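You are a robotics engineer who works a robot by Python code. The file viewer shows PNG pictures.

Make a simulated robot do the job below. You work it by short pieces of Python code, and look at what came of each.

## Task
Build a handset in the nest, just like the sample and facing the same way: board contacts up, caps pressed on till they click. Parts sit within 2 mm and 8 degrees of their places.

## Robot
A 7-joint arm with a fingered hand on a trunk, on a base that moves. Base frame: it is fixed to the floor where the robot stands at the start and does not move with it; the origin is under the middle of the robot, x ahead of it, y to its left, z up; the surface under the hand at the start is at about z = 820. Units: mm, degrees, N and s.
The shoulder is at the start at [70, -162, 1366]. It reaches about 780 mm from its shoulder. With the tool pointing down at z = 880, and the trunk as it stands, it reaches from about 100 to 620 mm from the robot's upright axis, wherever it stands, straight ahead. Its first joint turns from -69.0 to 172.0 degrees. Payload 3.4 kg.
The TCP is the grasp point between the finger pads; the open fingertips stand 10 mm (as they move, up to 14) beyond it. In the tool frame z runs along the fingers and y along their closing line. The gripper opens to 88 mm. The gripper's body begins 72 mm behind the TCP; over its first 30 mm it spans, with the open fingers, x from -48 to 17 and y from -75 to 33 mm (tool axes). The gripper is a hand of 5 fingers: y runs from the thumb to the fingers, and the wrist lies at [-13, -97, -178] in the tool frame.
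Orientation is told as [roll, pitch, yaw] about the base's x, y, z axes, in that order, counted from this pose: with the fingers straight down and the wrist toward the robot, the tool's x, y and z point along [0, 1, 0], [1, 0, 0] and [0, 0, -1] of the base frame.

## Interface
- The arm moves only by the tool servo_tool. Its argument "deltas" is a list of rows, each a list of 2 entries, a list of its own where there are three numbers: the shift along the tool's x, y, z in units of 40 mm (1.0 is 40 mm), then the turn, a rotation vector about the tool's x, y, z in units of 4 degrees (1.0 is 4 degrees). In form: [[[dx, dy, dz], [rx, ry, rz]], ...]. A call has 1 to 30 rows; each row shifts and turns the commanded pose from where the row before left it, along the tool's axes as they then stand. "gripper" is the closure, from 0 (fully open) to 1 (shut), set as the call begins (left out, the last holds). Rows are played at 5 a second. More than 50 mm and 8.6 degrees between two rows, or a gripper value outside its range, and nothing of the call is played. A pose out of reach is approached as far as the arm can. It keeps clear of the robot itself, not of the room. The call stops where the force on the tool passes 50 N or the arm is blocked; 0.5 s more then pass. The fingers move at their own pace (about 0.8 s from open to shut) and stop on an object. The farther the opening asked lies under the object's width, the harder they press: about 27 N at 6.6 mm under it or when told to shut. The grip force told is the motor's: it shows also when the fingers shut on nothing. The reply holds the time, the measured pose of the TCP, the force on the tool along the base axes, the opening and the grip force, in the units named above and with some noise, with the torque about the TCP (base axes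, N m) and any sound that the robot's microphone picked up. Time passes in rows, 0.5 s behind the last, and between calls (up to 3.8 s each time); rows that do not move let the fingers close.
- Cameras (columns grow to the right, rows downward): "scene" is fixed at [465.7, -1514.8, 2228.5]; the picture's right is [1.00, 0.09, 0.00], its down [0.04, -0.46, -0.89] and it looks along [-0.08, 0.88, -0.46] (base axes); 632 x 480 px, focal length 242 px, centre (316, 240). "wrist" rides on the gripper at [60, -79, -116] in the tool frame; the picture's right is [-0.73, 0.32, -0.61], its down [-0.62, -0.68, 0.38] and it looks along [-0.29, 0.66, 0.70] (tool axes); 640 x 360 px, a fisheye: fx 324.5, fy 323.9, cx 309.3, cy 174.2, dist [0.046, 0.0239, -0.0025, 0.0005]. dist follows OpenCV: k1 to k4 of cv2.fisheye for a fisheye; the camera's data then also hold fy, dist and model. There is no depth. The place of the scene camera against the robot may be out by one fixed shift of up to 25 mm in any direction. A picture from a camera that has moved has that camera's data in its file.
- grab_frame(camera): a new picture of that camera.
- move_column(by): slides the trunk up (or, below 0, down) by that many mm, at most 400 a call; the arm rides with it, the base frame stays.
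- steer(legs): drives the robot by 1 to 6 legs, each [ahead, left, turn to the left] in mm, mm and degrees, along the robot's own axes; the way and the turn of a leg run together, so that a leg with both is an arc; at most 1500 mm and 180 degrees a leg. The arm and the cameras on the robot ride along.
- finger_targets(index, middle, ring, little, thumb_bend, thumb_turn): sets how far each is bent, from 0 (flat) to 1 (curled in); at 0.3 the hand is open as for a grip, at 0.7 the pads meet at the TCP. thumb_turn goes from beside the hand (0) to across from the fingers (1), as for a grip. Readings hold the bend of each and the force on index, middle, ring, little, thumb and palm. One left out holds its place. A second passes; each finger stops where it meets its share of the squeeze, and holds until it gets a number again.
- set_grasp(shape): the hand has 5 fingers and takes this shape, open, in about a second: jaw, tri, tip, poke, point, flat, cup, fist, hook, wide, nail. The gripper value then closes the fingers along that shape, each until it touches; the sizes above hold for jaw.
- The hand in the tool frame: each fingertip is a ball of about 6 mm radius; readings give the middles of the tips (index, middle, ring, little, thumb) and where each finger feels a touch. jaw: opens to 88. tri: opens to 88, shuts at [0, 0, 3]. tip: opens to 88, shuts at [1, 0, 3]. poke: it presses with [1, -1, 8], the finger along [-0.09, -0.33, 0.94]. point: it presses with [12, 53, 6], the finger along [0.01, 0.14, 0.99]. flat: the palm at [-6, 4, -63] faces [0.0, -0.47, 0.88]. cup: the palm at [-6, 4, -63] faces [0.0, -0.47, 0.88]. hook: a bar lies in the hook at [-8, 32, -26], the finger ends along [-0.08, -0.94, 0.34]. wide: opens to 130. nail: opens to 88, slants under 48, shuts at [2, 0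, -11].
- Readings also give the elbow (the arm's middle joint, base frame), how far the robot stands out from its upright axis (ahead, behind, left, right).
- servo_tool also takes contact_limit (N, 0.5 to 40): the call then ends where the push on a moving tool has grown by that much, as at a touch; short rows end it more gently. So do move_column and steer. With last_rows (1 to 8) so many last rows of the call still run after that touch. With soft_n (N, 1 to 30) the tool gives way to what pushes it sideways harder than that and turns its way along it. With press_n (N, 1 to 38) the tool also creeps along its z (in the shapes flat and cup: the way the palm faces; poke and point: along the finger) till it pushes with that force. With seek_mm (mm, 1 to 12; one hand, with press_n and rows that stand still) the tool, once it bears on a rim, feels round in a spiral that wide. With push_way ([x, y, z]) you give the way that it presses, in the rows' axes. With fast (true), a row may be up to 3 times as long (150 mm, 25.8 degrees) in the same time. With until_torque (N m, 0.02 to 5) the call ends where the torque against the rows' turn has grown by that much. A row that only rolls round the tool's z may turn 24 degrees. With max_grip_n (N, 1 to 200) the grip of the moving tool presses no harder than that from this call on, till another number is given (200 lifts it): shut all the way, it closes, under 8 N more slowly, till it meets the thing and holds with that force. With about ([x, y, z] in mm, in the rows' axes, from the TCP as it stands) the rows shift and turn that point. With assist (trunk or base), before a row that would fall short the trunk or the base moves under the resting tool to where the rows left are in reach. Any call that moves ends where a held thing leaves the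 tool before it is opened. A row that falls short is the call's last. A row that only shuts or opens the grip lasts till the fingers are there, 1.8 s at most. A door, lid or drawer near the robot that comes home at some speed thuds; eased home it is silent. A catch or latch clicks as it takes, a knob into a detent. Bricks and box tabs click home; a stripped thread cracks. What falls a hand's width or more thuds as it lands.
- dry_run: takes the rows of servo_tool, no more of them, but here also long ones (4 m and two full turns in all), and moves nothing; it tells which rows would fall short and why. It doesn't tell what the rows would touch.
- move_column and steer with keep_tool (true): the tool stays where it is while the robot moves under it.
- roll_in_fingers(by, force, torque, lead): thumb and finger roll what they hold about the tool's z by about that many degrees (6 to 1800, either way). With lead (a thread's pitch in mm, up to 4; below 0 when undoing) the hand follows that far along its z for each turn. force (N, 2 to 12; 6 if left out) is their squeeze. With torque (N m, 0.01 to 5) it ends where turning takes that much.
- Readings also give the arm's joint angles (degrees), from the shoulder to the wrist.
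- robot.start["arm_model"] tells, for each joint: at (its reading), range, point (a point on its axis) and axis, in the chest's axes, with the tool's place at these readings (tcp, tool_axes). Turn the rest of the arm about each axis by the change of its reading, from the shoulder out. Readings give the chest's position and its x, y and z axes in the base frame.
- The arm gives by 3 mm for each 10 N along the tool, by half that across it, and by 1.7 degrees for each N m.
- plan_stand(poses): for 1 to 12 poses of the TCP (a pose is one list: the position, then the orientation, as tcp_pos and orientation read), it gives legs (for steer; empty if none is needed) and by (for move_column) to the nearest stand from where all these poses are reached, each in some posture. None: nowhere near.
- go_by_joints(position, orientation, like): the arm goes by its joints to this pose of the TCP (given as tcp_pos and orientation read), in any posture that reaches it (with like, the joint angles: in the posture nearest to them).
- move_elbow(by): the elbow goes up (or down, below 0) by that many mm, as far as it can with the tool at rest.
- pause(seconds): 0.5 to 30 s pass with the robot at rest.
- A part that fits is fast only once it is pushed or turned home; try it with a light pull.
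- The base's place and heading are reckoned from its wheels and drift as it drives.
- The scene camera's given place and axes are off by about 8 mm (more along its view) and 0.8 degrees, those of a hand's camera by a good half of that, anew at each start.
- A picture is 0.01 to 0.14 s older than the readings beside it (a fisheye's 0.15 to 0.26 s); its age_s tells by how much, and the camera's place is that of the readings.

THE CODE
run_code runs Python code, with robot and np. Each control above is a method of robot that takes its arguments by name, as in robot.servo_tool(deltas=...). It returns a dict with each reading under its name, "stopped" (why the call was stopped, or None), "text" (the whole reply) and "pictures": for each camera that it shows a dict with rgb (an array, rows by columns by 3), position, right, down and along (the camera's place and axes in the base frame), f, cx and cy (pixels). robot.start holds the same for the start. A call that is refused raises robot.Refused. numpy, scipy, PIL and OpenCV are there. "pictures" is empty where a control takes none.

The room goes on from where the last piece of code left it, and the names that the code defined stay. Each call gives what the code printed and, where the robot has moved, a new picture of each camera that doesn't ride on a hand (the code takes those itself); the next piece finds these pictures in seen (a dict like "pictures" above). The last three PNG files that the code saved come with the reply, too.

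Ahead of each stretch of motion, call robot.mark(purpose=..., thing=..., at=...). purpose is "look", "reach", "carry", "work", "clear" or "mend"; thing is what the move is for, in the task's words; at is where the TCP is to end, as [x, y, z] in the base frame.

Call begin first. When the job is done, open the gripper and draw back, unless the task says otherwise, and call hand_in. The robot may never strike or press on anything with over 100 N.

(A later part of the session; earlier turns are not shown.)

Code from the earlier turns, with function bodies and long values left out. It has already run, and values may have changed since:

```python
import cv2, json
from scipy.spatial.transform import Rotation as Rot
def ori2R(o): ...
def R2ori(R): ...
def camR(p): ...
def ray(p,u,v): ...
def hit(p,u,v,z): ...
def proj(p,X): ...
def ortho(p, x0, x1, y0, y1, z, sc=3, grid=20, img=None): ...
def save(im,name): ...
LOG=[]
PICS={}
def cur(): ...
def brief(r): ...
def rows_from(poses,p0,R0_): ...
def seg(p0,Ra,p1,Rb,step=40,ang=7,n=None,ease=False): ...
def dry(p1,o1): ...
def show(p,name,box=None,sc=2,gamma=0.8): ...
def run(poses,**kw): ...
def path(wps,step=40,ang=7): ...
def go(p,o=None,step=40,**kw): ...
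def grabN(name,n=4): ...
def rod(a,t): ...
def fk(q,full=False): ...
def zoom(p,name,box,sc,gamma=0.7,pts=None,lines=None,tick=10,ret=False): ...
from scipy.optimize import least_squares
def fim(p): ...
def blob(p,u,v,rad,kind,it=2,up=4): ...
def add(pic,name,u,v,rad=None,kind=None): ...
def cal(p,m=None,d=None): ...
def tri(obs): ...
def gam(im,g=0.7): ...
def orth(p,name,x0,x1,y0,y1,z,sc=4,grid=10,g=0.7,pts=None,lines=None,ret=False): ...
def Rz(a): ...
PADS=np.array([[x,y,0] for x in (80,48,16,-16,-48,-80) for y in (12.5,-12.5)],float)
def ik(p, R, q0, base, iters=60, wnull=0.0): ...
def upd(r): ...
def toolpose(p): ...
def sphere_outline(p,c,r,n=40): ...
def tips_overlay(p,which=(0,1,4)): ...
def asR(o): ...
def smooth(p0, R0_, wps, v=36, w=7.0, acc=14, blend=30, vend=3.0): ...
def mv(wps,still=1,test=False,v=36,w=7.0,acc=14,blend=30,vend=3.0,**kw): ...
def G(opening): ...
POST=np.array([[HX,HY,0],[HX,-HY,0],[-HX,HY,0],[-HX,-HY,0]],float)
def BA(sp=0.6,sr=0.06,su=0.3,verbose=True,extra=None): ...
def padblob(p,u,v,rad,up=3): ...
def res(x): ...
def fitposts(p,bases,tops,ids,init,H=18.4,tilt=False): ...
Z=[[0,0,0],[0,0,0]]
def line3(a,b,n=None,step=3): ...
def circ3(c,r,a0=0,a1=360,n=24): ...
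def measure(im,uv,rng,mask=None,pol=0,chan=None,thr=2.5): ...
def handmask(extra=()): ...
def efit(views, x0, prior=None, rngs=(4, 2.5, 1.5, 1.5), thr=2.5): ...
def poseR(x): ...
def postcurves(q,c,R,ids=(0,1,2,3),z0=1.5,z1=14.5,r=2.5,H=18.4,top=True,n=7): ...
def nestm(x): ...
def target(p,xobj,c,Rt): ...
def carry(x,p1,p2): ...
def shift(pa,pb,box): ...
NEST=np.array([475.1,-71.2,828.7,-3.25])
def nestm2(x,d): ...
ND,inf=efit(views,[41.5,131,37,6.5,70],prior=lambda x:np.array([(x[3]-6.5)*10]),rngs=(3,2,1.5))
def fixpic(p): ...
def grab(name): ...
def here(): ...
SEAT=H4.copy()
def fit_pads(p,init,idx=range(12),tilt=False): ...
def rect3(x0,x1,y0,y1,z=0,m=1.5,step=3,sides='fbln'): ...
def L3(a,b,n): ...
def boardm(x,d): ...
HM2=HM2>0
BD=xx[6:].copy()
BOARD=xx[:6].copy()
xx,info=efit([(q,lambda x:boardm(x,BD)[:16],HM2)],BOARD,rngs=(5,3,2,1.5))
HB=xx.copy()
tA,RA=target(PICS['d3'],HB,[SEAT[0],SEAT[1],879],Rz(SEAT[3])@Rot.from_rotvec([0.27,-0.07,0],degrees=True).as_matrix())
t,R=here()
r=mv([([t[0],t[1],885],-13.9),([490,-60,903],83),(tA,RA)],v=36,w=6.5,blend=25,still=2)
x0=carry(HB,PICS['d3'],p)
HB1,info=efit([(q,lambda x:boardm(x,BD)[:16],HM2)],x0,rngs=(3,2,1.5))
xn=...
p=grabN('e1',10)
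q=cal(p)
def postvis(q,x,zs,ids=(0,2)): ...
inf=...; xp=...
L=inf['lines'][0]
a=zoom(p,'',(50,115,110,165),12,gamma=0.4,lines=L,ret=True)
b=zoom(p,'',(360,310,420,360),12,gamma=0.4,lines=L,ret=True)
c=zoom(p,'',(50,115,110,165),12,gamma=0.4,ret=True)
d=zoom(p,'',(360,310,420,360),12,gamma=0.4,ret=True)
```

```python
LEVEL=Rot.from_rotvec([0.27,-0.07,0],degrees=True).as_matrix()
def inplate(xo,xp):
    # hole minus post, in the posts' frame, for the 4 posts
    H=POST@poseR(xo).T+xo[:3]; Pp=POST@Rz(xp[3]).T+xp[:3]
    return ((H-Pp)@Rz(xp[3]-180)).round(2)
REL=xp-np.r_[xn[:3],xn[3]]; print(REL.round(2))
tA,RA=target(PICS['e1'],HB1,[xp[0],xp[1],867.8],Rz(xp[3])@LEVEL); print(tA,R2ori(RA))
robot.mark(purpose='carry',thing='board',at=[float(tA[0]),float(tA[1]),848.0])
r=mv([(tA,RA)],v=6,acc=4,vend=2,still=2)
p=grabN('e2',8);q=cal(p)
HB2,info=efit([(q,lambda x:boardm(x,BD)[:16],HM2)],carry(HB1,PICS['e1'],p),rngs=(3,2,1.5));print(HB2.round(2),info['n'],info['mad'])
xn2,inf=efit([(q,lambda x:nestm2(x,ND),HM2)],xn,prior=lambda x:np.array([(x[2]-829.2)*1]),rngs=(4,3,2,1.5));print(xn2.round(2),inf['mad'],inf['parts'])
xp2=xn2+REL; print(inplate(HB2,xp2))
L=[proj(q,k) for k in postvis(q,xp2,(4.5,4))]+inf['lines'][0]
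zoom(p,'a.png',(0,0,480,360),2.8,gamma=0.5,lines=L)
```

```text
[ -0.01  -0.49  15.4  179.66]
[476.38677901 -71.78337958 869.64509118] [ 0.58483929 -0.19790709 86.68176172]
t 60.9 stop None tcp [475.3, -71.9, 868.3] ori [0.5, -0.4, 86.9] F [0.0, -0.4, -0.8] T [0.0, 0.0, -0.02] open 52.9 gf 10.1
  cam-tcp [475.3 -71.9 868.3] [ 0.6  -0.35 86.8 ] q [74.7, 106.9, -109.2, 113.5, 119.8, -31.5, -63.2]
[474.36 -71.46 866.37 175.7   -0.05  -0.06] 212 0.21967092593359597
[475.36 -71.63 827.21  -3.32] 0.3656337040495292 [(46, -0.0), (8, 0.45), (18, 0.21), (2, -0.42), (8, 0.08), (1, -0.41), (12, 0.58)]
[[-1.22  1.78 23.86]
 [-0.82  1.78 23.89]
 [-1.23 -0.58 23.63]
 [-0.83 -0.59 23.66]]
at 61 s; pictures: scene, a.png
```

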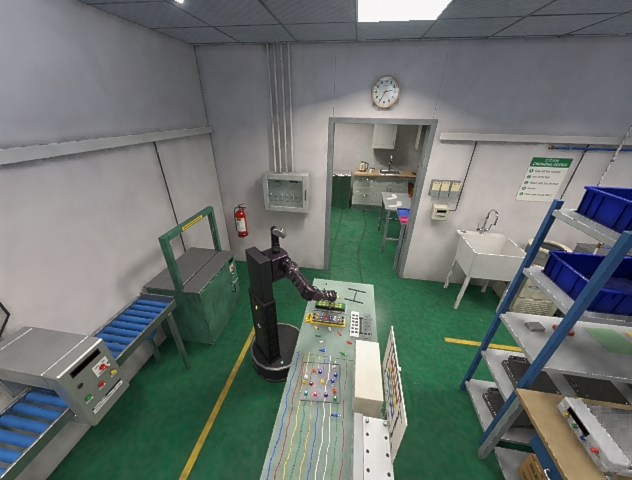

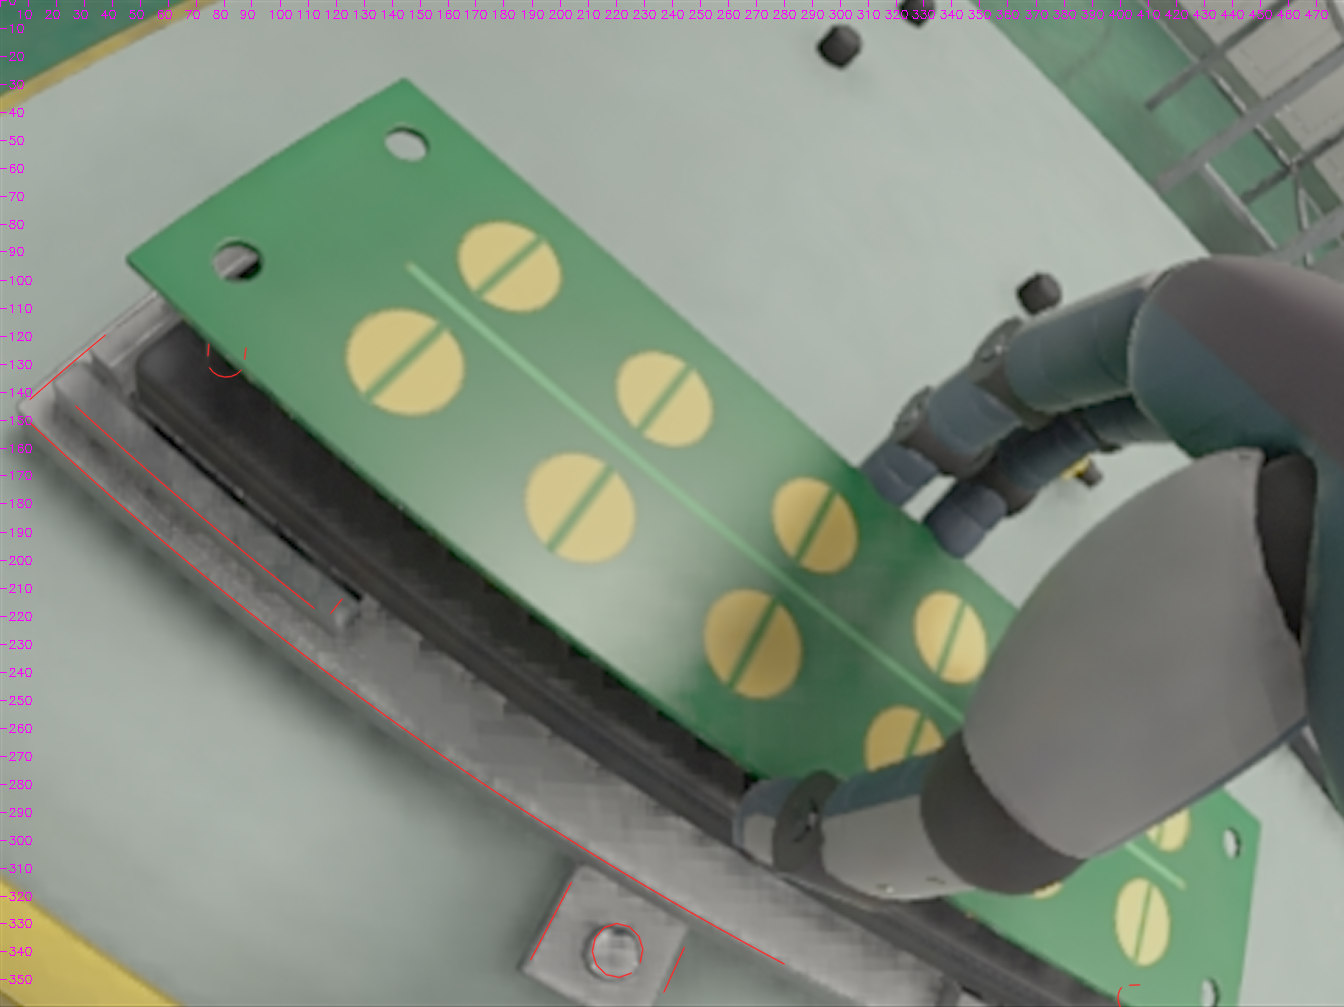

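```python
L=[proj(q,k) for k in postvis(q,xp2,(4.5,4))]
a=zoom(p,'',(50,100,110,150),12,gamma=0.4,lines=L,ret=True);b=zoom(p,'',(370,310,430,360),12,gamma=0.4,lines=L,ret=True)
c=zoom(p,'',(0,115,60,165),12,gamma=0.6,ret=True,lines=inf['lines'][0]);d=zoom(p,'',(185,305,245,355),12,gamma=0.6,ret=True,lines=inf['lines'][0])
save(np.vstack([np.hstack([a,b]),np.hstack([c,d])]),'a.png')
for r_ in LOG[-3:]: print(r_['bend'],r_['fingertips'],r_['touch'],r_['finger forces'])
```

```text
[0.45, 0.45, 0.99, 1.0, 0.47, 0.99] [[7.3, 32.3, 2.4], [-7.4, 33.5, 3.4], [-20.7, -5.9, -52.1], [-29.5, -6.6, -57.3], [-0.3, -33.4, 2.9]] [[7.0, 29.0, 3.5], [-6.3, 29.1, 3.0], None, None, [-0.1, -29.0, 2.8]] [4.4, 4.9, 0.0, 0.0, 9.3, 0.0]
[0.45, 0.45, 1.0, 1.0, 0.48, 0.99] [[8.7, 34.2, 3.2], [-8.0, 32.3, 2.7], [-20.7, -3.6, -55.1], [-31.1, -5.1, -58.9], [0.2, -32.4, 1.8]] [[9.0, 29.5, 2.6], [-8.3, 29.7, 3.2], None, None, [0.7, -28.4, 2.3]] [4.7, 4.9, 0.0, 0.0, 9.7, 0.1]
[0.45, 0.45, 1.0, 1.0, 0.47, 0.99] [[8.0, 33.2, 4.2], [-8.0, 32.3, 2.7], [-20.9, -2.7, -54.6], [-31.1, -5.1, -58.9], [1.0, -32.2, 3.5]] [[8.0, 30.4, 2.8], [-8.3, 28.8, 2.6], None, None, [0.5, -27.5, 3.3]] [4.8, 4.5, 0.0, 0.0, 9.2, 0.0]
at 61 s; pictures: a.png
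```

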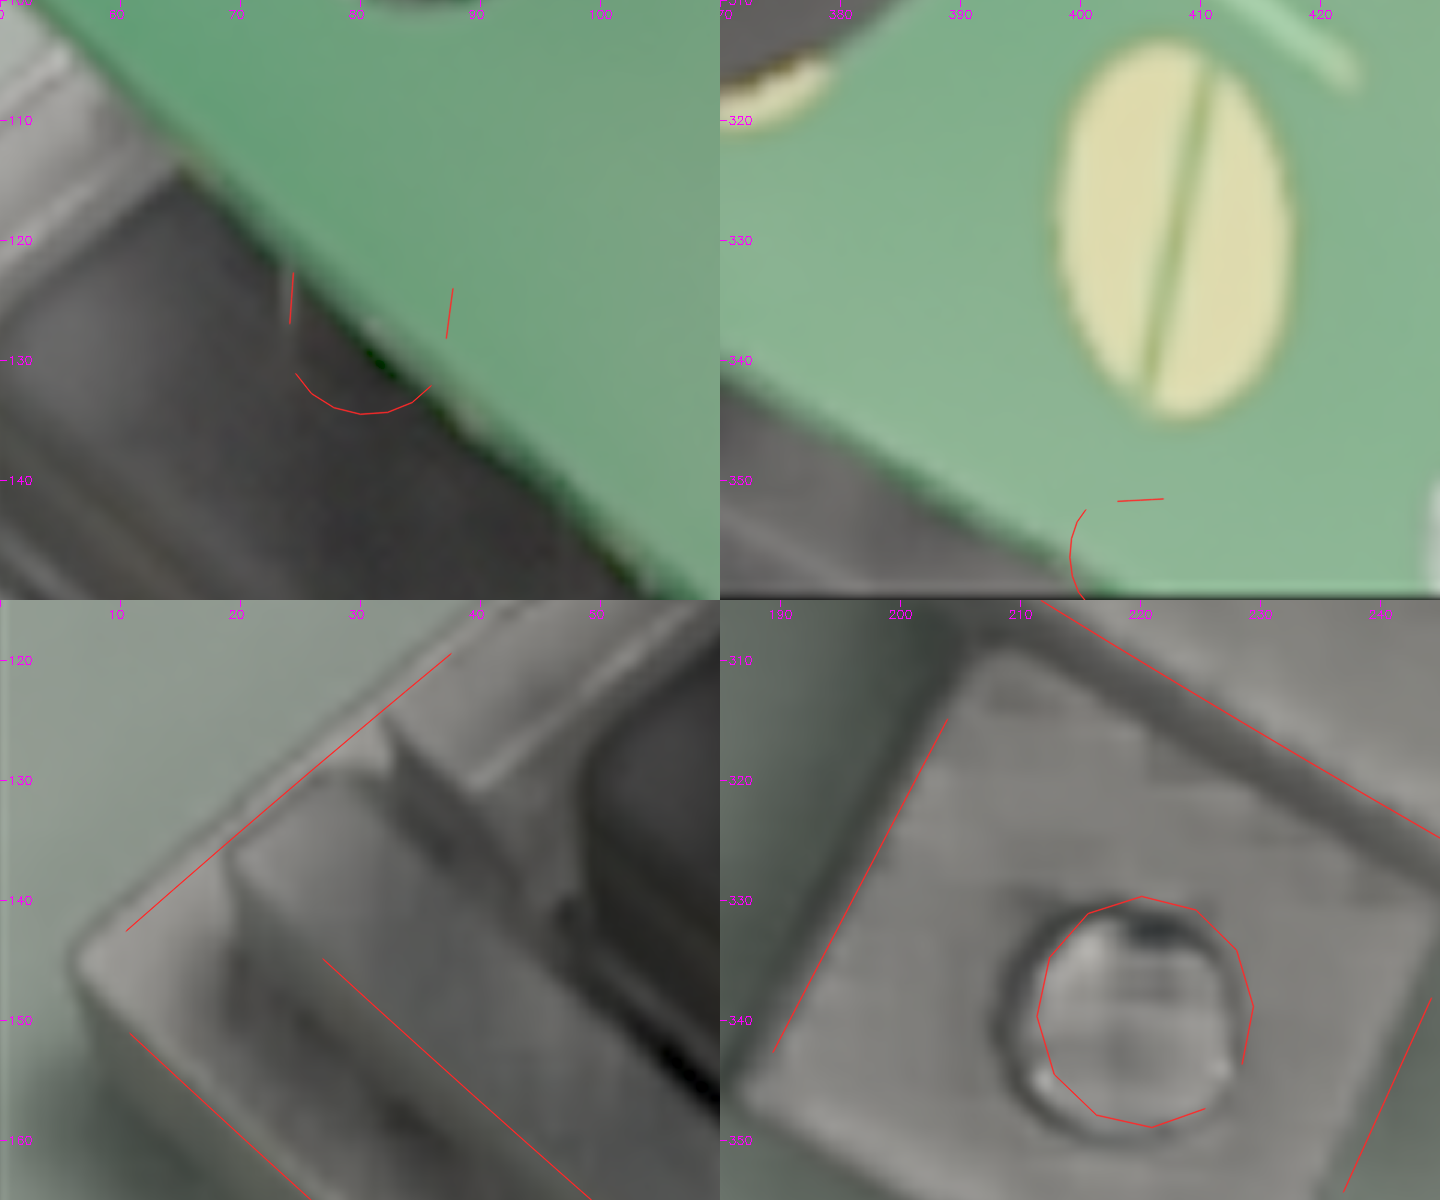

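```python
def patch(q,c,h,sc=4):
    hx,hy=(h,h) if np.ndim(h)==0 else h
    gx=np.arange(-hx*sc,hx*sc+1)/sc;gy=np.arange(-hy*sc,hy*sc+1)/sc
    X,Y=np.meshgrid(c[0]+gx,c[1]+gy,indexing='ij')
    uv=proj(q,np.stack([X,Y,np.full_like(X,c[2])],-1)).astype(np.float32)
    im=cv2.remap(np.log(fim(q).mean(2)+8).astype(np.float32),uv[...,0],uv[...,1],cv2.INTER_CUBIC,borderMode=cv2.BORDER_REPLICATE)
    return im
def pshift(qa,qb,c,h,search=3,sc=4):
    hx,hy=(h,h) if np.ndim(h)==0 else h
    def hp(im): return cv2.GaussianBlur(im,(0,0),0.3*sc)-cv2.GaussianBlur(im,(0,0),1.3*sc)
    A=hp(patch(qa,c,(hx+search,hy+search),sc))[search*sc:-search*sc,search*sc:-search*sc];B=hp(patch(qb,c,(hx+search,hy+search),sc))
    M=cv2.matchTemplate(B,np.ascontiguousarray(A),cv2.TM_CCOEFF_NORMED);i,j=np.unravel_index(M.argmax(),M.shape)
    i=np.clip(i,1,M.shape[0]-2);j=np.clip(j,1,M.shape[1]-2)
    g=np.array([M[i+1,j]-M[i-1,j],M[i,j+1]-M[i,j-1]])/2
    hxy=(M[i+1,j+1]+M[i-1,j-1]-M[i+1,j-1]-M[i-1,j+1])/4
    Hh=np.array([[M[i+1,j]+M[i-1,j]-2*M[i,j],hxy],[hxy,M[i,j+1]+M[i,j-1]-2*M[i,j]]])
    d=np.clip(-np.linalg.solve(Hh,g),-1,1)
    return (np.array([i,j])+d)/sc-search,M[i,j]
def track(pa,pb,patches,sz=0.6,syaw=0.15,centre=None,verbose=True,search=3):
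    qa,qb=cal(pa),cal(pb); centre=np.array([475.6,-71.3]) if centre is None else centre
    S=[pshift(qa,qb,np.array(c,float),h,search) for c,h in patches]
    if verbose: print([(s.round(2).tolist(),round(float(k),2)) for s,k in S])
    def res(x):
        out=[]
        for (c,h),(s,k) in zip(patches,S):
            c=np.array(c,float);r=c[:2]-centre
            pred=x[:2]+x[2]*(c[:2]-qb['position'][:2])/(qb['position'][2]-c[2])+np.radians(x[3])*np.array([-r[1],r[0]])
            out+=list((pred-s)/0.12*(k>0.5))
        return np.array(out+[x[2]/sz,x[3]/syaw])
    s=least_squares(res,np.zeros(4),loss='soft_l1'); 
    if verbose: print('track',s.x.round(2),(s.fun*0.12)[:-2].round(2))
    return s.x
def NP(x,y,z): return list(Rz(-3.3)@[x,y,0]+[475.8,-71.2,z])
NPATCH=[(NP(0,-53.5,826),6),(NP(-12,-62,824),4),(NP(-129,-39,829),4),(NP(-65,-32,835),5),(NP(-121,-29,835),4)]
d=track(PICS['e1'],PICS['e2'],NPATCH)
xp2=xp+d;print(xp2.round(2));print(inplate(HB2,xp2))
save(np.vstack([np.hstack([cv2.resize(cv2.normalize(patch(cal(PICS[n]),c,h+2),None,0,255,cv2.NORM_MINMAX),(200,200)) for c,h in NPATCH]) for n in ('e1','e2')]).astype(np.uint8),'a.png')
```

```text
[([-1.55, -1.07], 0.87), ([-1.58, -0.75], 0.96), ([-0.44, -0.35], 0.89), ([-1.08, -0.8], 0.77), ([-0.47, -0.52], 0.86)]
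track [-0.85 -0.79 -1.14 -0.33] [-0.05  0.12  0.04 -0.06 -0.06 -0.03  0.11  0.01 -0.02 -0.01]
[475.01 -72.18 843.46 176.37]
[[-0.89  1.92 23.02]
 [-0.47  1.92 23.05]
 [-0.9  -0.57 22.78]
 [-0.48 -0.57 22.81]]
at 61 s; pictures: a.png
```

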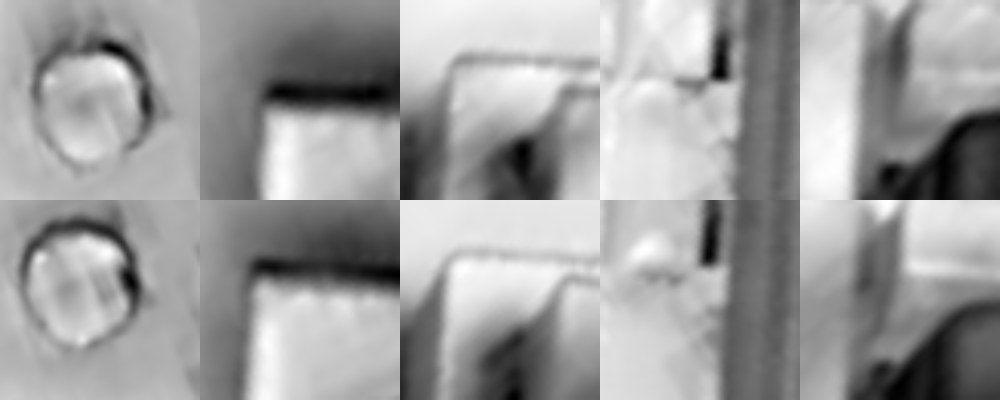

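```python
def align(pn,xo,xpost,dz,nm,fitfn,refpic,refpost,**kw):
    tA,RA=target(PICS[pn],xo,[xpost[0],xpost[1],xpost[2]+dz],Rz(xpost[3])@LEVEL)
    r=mv([(tA,RA)],v=4,acc=3,vend=2,still=2,**kw)
    p=grabN(nm,8);q=cal(p)
    x2=fitfn(p,carry(xo,PICS[pn],p))
    xq=refpost+track(PICS[refpic],p,NPATCH,verbose=True)
    print('held',x2.round(2),'posts',xq.round(2));print(inplate(x2,xq))
    return x2,xq
def fitboard(p,x0):
    x,info=efit([(cal(p),lambda x:boardm(x,BD)[:16],HM2)],x0,rngs=(4,3,2,1.5));print('mad',round(info['mad'],2),info['n']);return x
HB3,xp3=align('e2',HB2,xp2,22.5,'e3',fitboard,'e1',xp)
zoom(PICS['e3'],'a.png',(0,0,480,360),2.8,gamma=0.5)
```

```text
t 61.9 stop None tcp [476.1, -72.9, 867.7] ori [0.5, 0.1, 87.4] F [0.4, -0.4, -0.8] T [0.0, 0.02, 0.0] open 53.5 gf 9.8
  cam-tcp [476.1 -72.9 867.7] [ 0.47  0.15 87.32] q [74.6, 106.7, -109.0, 113.2, 119.6, -32.0, -63.3]
mad 0.22 212
[([-1.4, -0.72], 0.83), ([-1.3, -0.68], 0.94), ([-0.03, -0.3], 0.91), ([-0.75, -0.71], 0.68), ([-0.2, -0.4], 0.82)]
track [-0.63 -0.56 -1.3  -0.28] [ 0.02 -0.03 -0.01  0.06 -0.13 -0.01  0.05  0.04  0.03 -0.06]
held [475.47 -72.46 865.57 176.26   0.1    0.3 ] posts [475.23 -71.95 843.29 176.42]
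[[ 0.23 -0.2  21.75]
 [ 0.33 -0.2  21.69]
 [ 0.22 -0.79 22.87]
 [ 0.32 -0.79 22.81]]
at 62 s; pictures: scene, a.png
```

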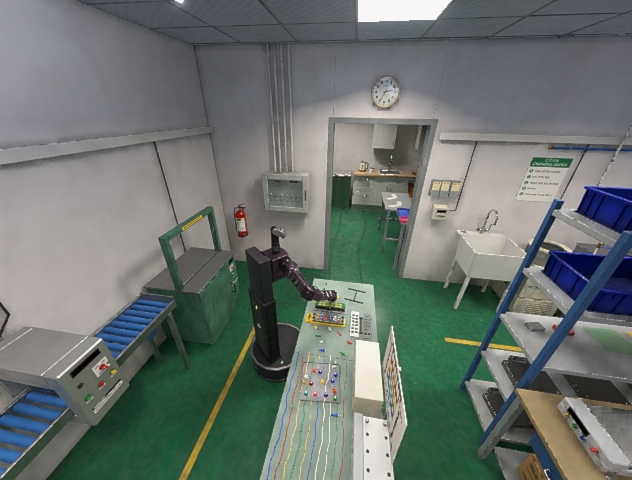

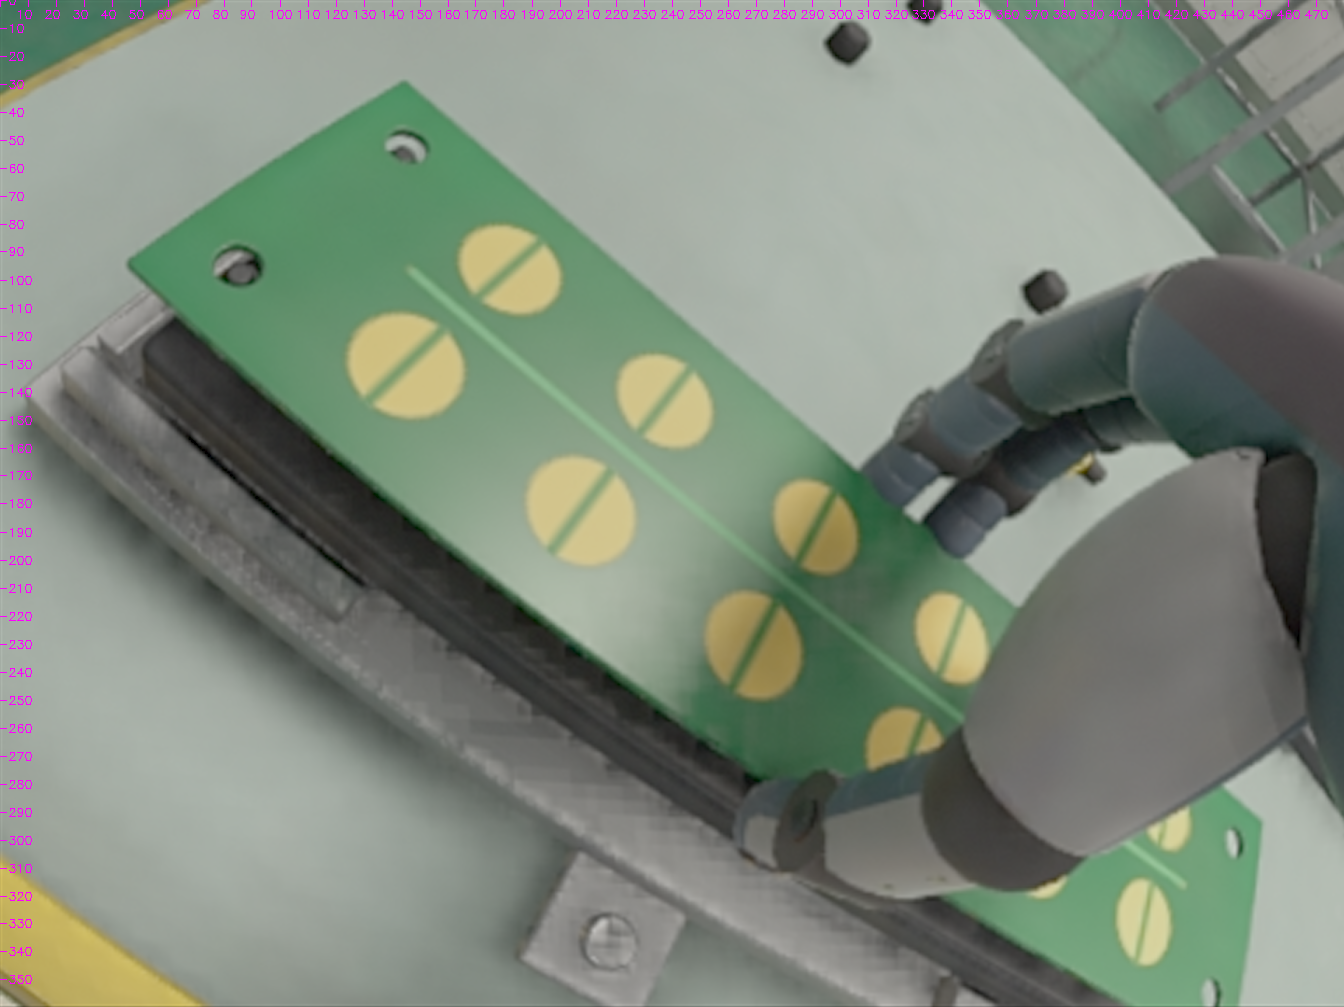

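```python
tA,RA=target(PICS['e3'],HB3,[xp3[0],xp3[1],xp3[2]+15],Rz(xp3[3])@LEVEL)
r=mv([(tA,RA)],v=3,acc=3,vend=2,still=1,contact_limit=4)
p=grabN('e4',4)
HB4=fitboard(p,carry(HB3,PICS['e3'],p));print(HB4.round(2))
zoom(p,'a.png',(0,0,480,360),2.8,gamma=0.5)
```

```text
t 62.9 stop None tcp [475.1, -72.2, 859.4] ori [1.0, 0.1, 87.4] F [0.1, 0.0, -0.3] T [0.02, -0.01, 0.0] open 53.3 gf 9.7
  cam-tcp [475.1 -72.2 859.4] [ 1.05 -0.01 87.31] q [74.7, 105.8, -110.5, 112.3, 120.7, -31.1, -64.5]
mad 0.26 206
[474.97 -71.83 857.51 176.66   0.35  -1.57]
at 63 s; pictures: scene, a.png
```

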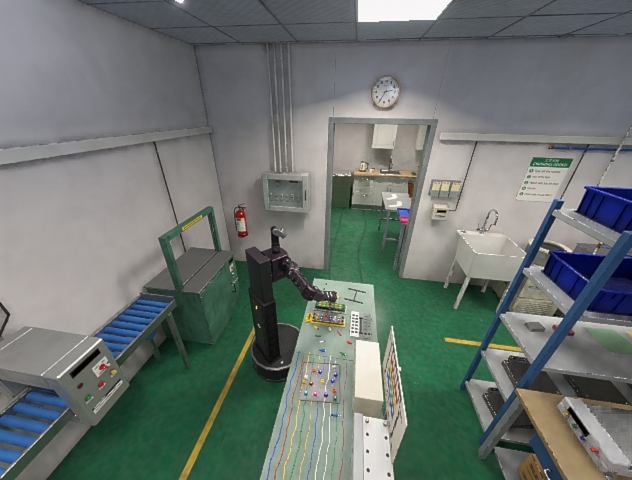

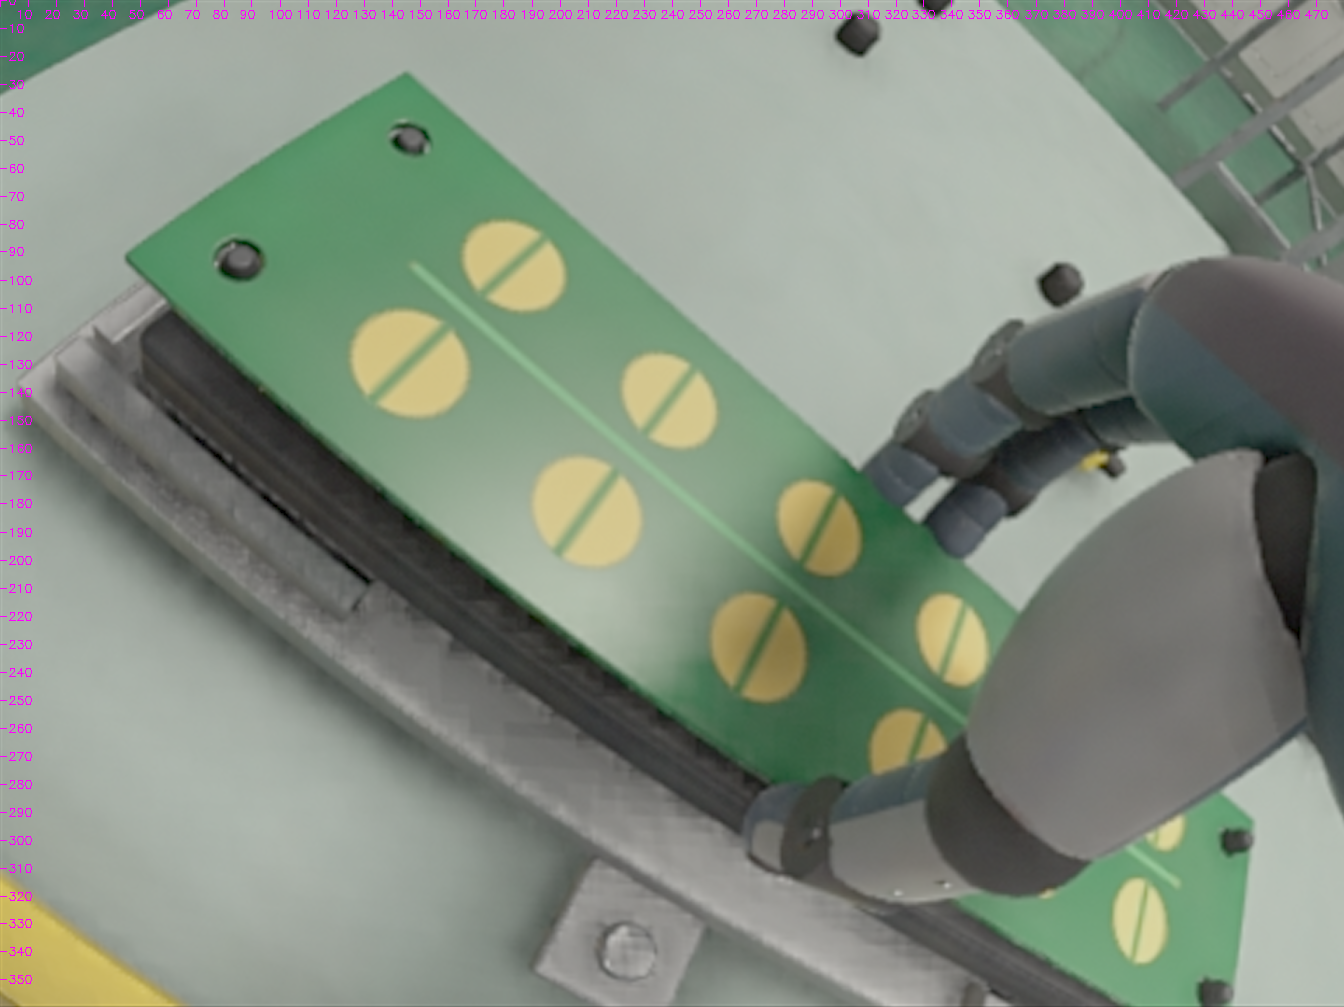

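```python
t,R=here()
r=mv([(t+[0.7,0,-2.5],R),(t+[0.7,0,-12.0],R)],v=3,acc=3,vend=2,blend=1,still=1,contact_limit=4)
print(r.get('touch'),r['finger forces'])
p=grabN('e5',4)
HB5=fitboard(p,carry(HB4,PICS['e4'],p)*[1,1,1,1,1,0.5]);print(HB5.round(2))
zoom(p,'a.png',(0,0,480,360),2.8,gamma=0.5)
```

```text
t 64.5 stop None tcp [476.2, -71.1, 849.6] ori [1.0, 0.1, 87.4] F [-0.5, -0.4, -0.5] T [0.01, 0.01, 0.02] open 53.5 gf 10.3
  cam-tcp [476.2 -71.1 849.6] [ 1.05  0.04 87.42] q [75.0, 104.2, -113.1, 110.8, 122.6, -29.2, -67.1]
[[7.8, 29.4, 3.7], [-7.6, 28.7, 3.3], None, None, [1.0, -28.2, 2.0]] [4.7, 4.7, 0.0, 0.0, 9.2, 0.0]
mad 0.19 201
[475.66 -70.62 847.53 176.45   0.12  -0.27]
at 65 s; pictures: scene, a.png
```

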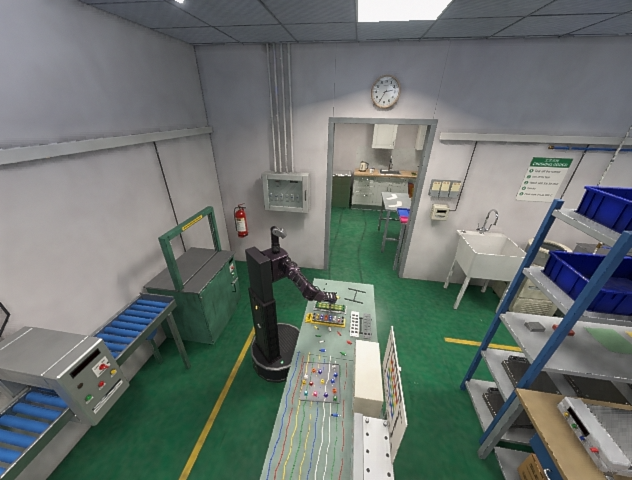

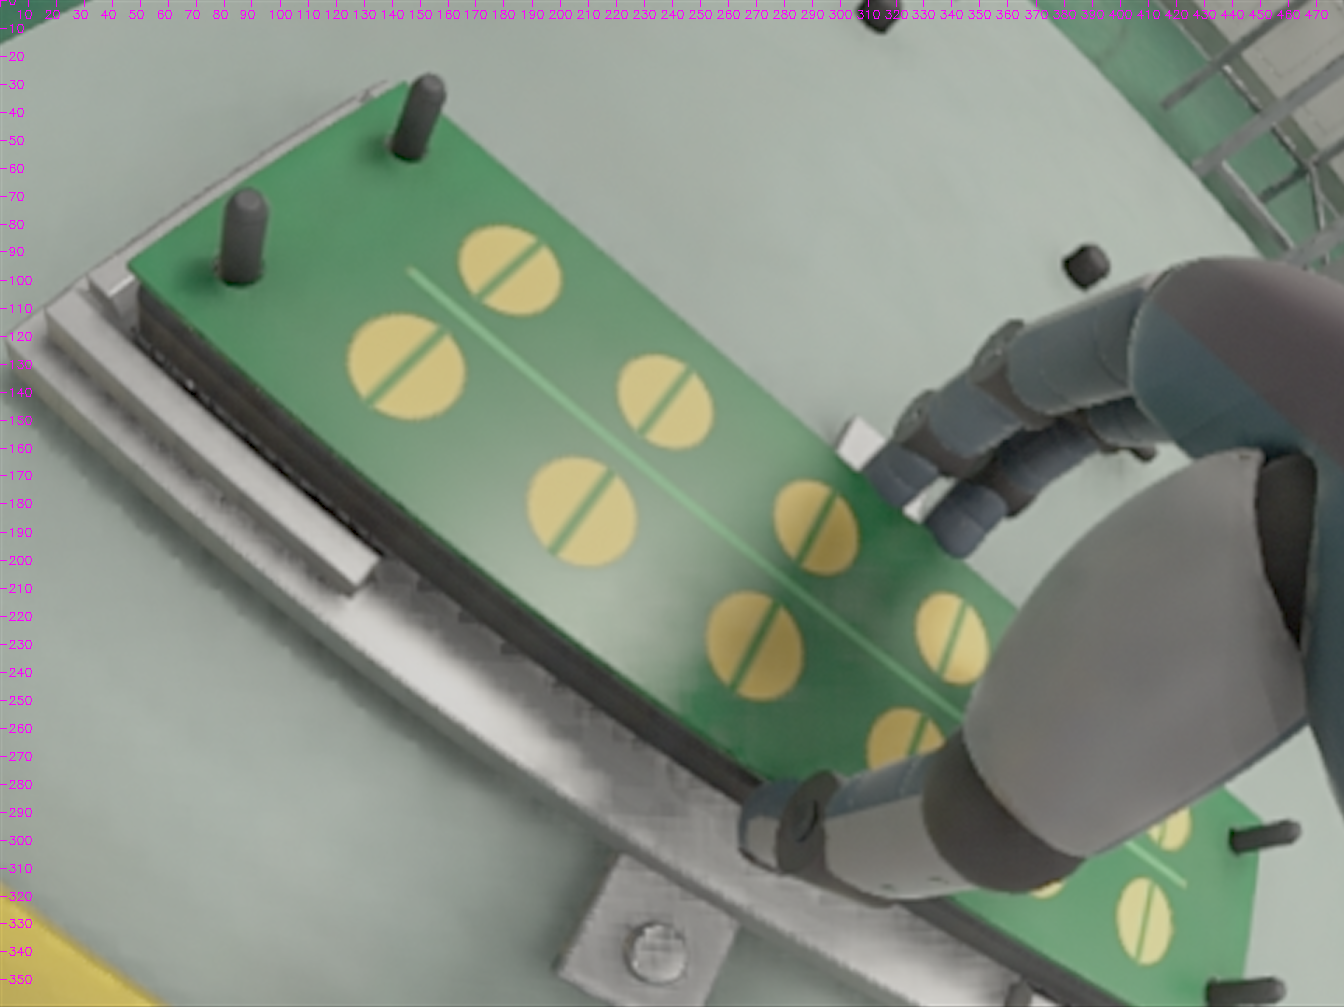

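```python
r=upd(robot.servo_tool(deltas=[[[0,0,1.2/40],[0,0,0]],[[0,0,1.0/40],[0,0,0]]],contact_limit=4))
robot.mark(purpose='clear',thing='board',at=[476,-71,897])
r=upd(robot.servo_tool(deltas=[Z,Z],gripper=G(70)))
p=grabN('e6',3);q=cal(p)
HB6=fitboard(p,np.r_[HB5[:2],845.6,HB5[3:]]);print(HB6.round(2))
xs,info=efit([(q,lambda x:postcurves(q,x[:3],poseR(x),r=2.86,H=19.25,z0=4.5),None)],SEAT,rngs=(4,3,2,1.5));print(xs.round(2),info['mad'])
show(p,'b.png')
t,R=here()
robot.mark(purpose='reach',thing='white key frame',at=[665.5,-216,868])
r=mv([([t[0],t[1],900],87.4),([655,-208,900],0),([665.5,-216,868],-4.3)],v=38,w=7,blend=25,still=2)
p=grabN('f1'); show(p,'a.png')
```

```text
t 65.1 stop None tcp [476.7, -71.4, 847.7] ori [1.0, 0.1, 87.4] F [-0.1, 0.8, 1.2] T [-0.01, -0.06, -0.05] open 52.4 gf 10.3
t 66.6 stop None tcp [476.2, -73.4, 847.3] ori [1.0, 0.1, 87.4] F [0.1, 0.7, 0.1] T [0.01, 0.01, -0.03] open 71.3 gf 0.0
mad 0.2 195
[475.68 -72.77 846.2  176.63   0.15   0.12]
[475.49 -72.87 844.1  176.55   0.61  -0.03] 0.08343627666153837
t 70.9 stop None tcp [666.5, -213.2, 868.8] ori [-0.1, 0.1, -3.9] F [-0.6, 0.0, 0.4] T [0.01, 0.02, 0.0] open 71.3 gf 0.1
  cam-tcp [ 666.5 -213.2  868.8] [-0.04  0.16 -4.08] q [68.4, 99.4, -103.2, 87.0, 54.6, -30.7, 65.7]
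at 71 s; pictures: scene, b.png, a.png
```

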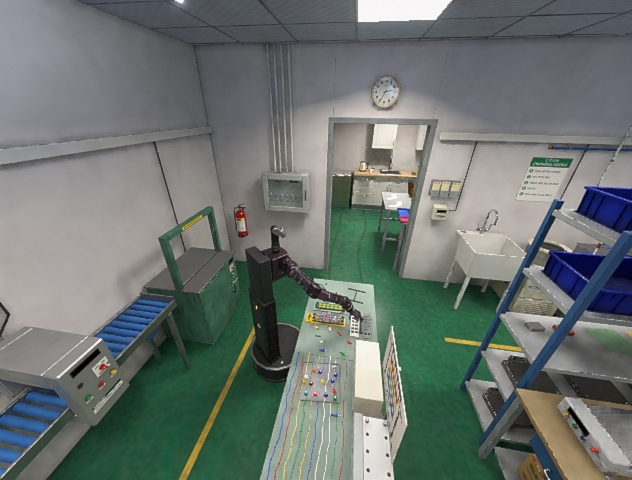

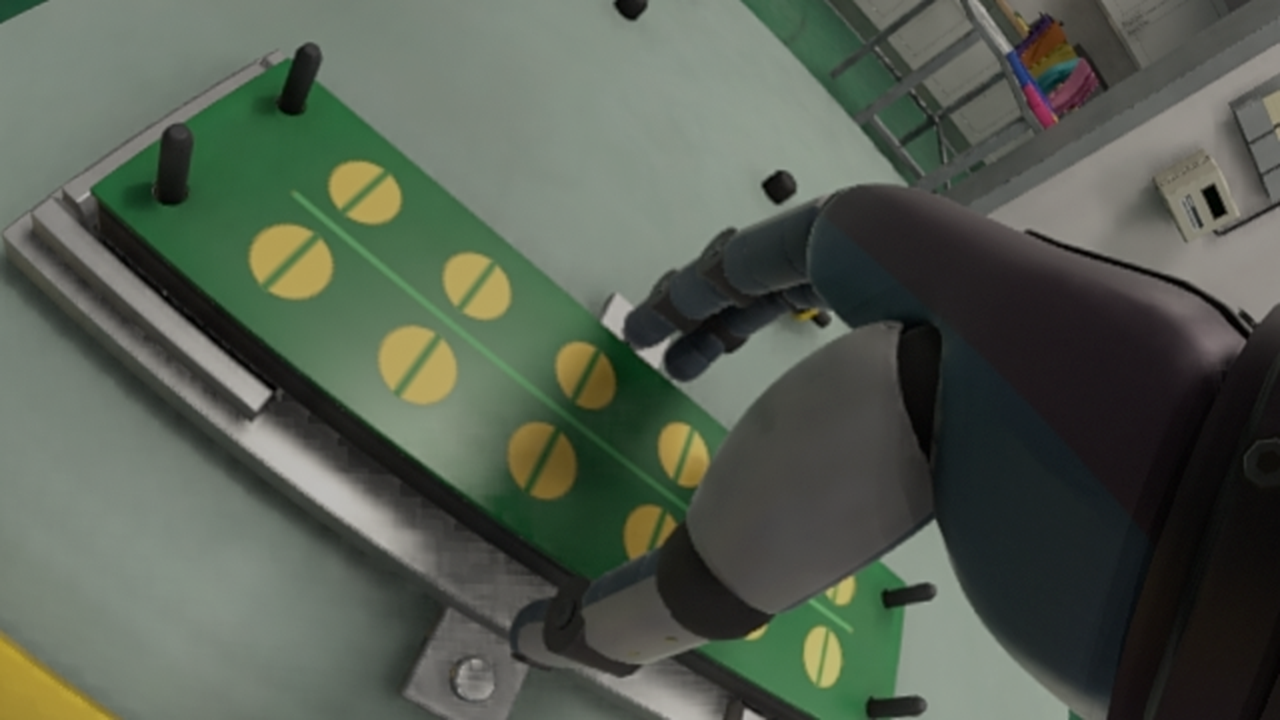

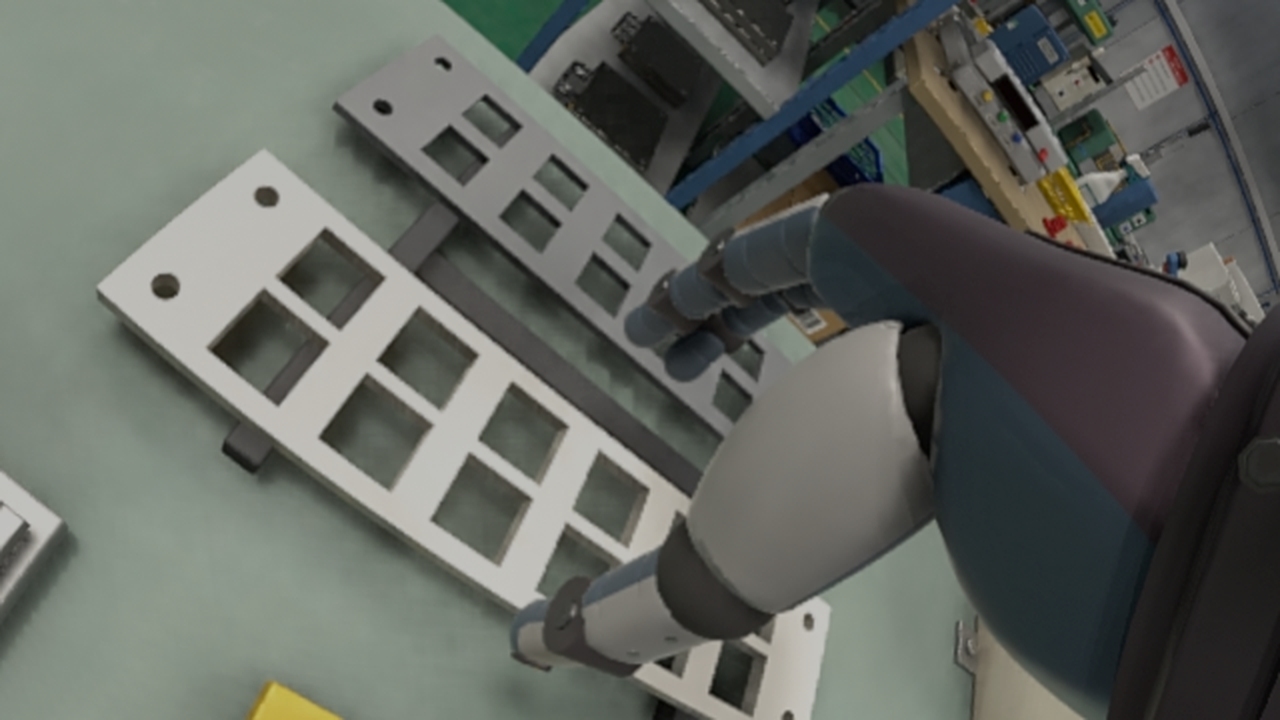

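```python
def sq3(c,h,n=6,m=1.5):
    c=np.array(c,float);h=np.array([h,h]) if np.ndim(h)==0 else h
    a,b=h
    return [L3(c+(a,-b+m,0),c+(a,b-m,0),n),L3(c+(a-m,b,0),c+(-a+m,b,0),n),L3(c+(-a,b-m,0),c+(-a,-b+m,0),n),L3(c+(-a+m,-b,0),c+(a-m,-b,0),n)]
def platem(x,d,outline=True):
    ph,hr,L,W=d; c=x[:3];R=poseR(x)
    cs=[k for pc in PADS for k in sq3(pc,ph)]+[circ3(k,hr,n=14) for k in POST]
    if outline: cs+=[L3((L,-26,0),(L,26,0),16),L3((-L,26,0),(-L,-26,0),16),L3((-112,-W,0),(112,-W,0),60)]
    return [k@R.T+c for k in cs]
def holefit(p,uvs,ids,init):
    q=cal(p)
    s=least_squares(lambda x:(proj(q,POST[ids]@Rz(x[3]).T+x[:3])-uvs).ravel(),init[:4]);return s.x,s.fun
p=PICS['f1'];q=cal(p)
x0,f=holefit(p,[(82.3,142.7),(133,98),(404,310.5)],[0,1,3],[665,-216,835,85.7]);print(x0.round(2),f.round(1))
xx,info=efit([(q,lambda x:platem(x[:6],x[6:]),HM2)],np.r_[x0,0,0,10.3,3.5,117,29],rngs=(3,2,1.5),thr=6);print(xx.round(2),info['n'],info['mad'],info['sd'].round(2))
WD=xx[6:].copy();WHITE=xx[:6].copy()
x0,f=holefit(p,[(191,53),(221,31.5)],[0,1],[755,-222,834,85.7]);print(x0.round(2))
xg,inf=efit([(q,lambda x:platem(np.r_[x[:4],0,0],x[4:],False),HM2)],np.r_[x0,8.8,3.5,117,29],rngs=(3,2,1.5),thr=5,prior=lambda x:(x[6:]-[117,29]));print(xg.round(2),inf['n'],inf['mad'])
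GD=xg[4:].copy();GREY=np.r_[xg[:4],0,0]
zoom(p,'a.png',(30,0,430,360),3.3,lines=info['lines'][0]+inf['lines'][0])
zoom(p,'b.png',(40,120,140,220),9)
```

```text
[ 664.44 -216.5   835.57   85.58] [ 0.1  0.  -0.1 -0.1  0.   0. ]
[ 664.38 -216.42  835.59   85.56    0.16    0.02   10.39    3.19  118.02   29.17] 308 0.06914902928719396 [0.04 0.03 0.07 0.03 0.13 0.04 0.02 0.04 0.07 0.07]
[ 755.74 -222.83  831.82   85.5 ]
[ 754.35 -223.25  833.14   85.57    8.84    3.06  117.     29.  ] 166 0.08490561868981593
at 71 s; pictures: a.png, b.png
```

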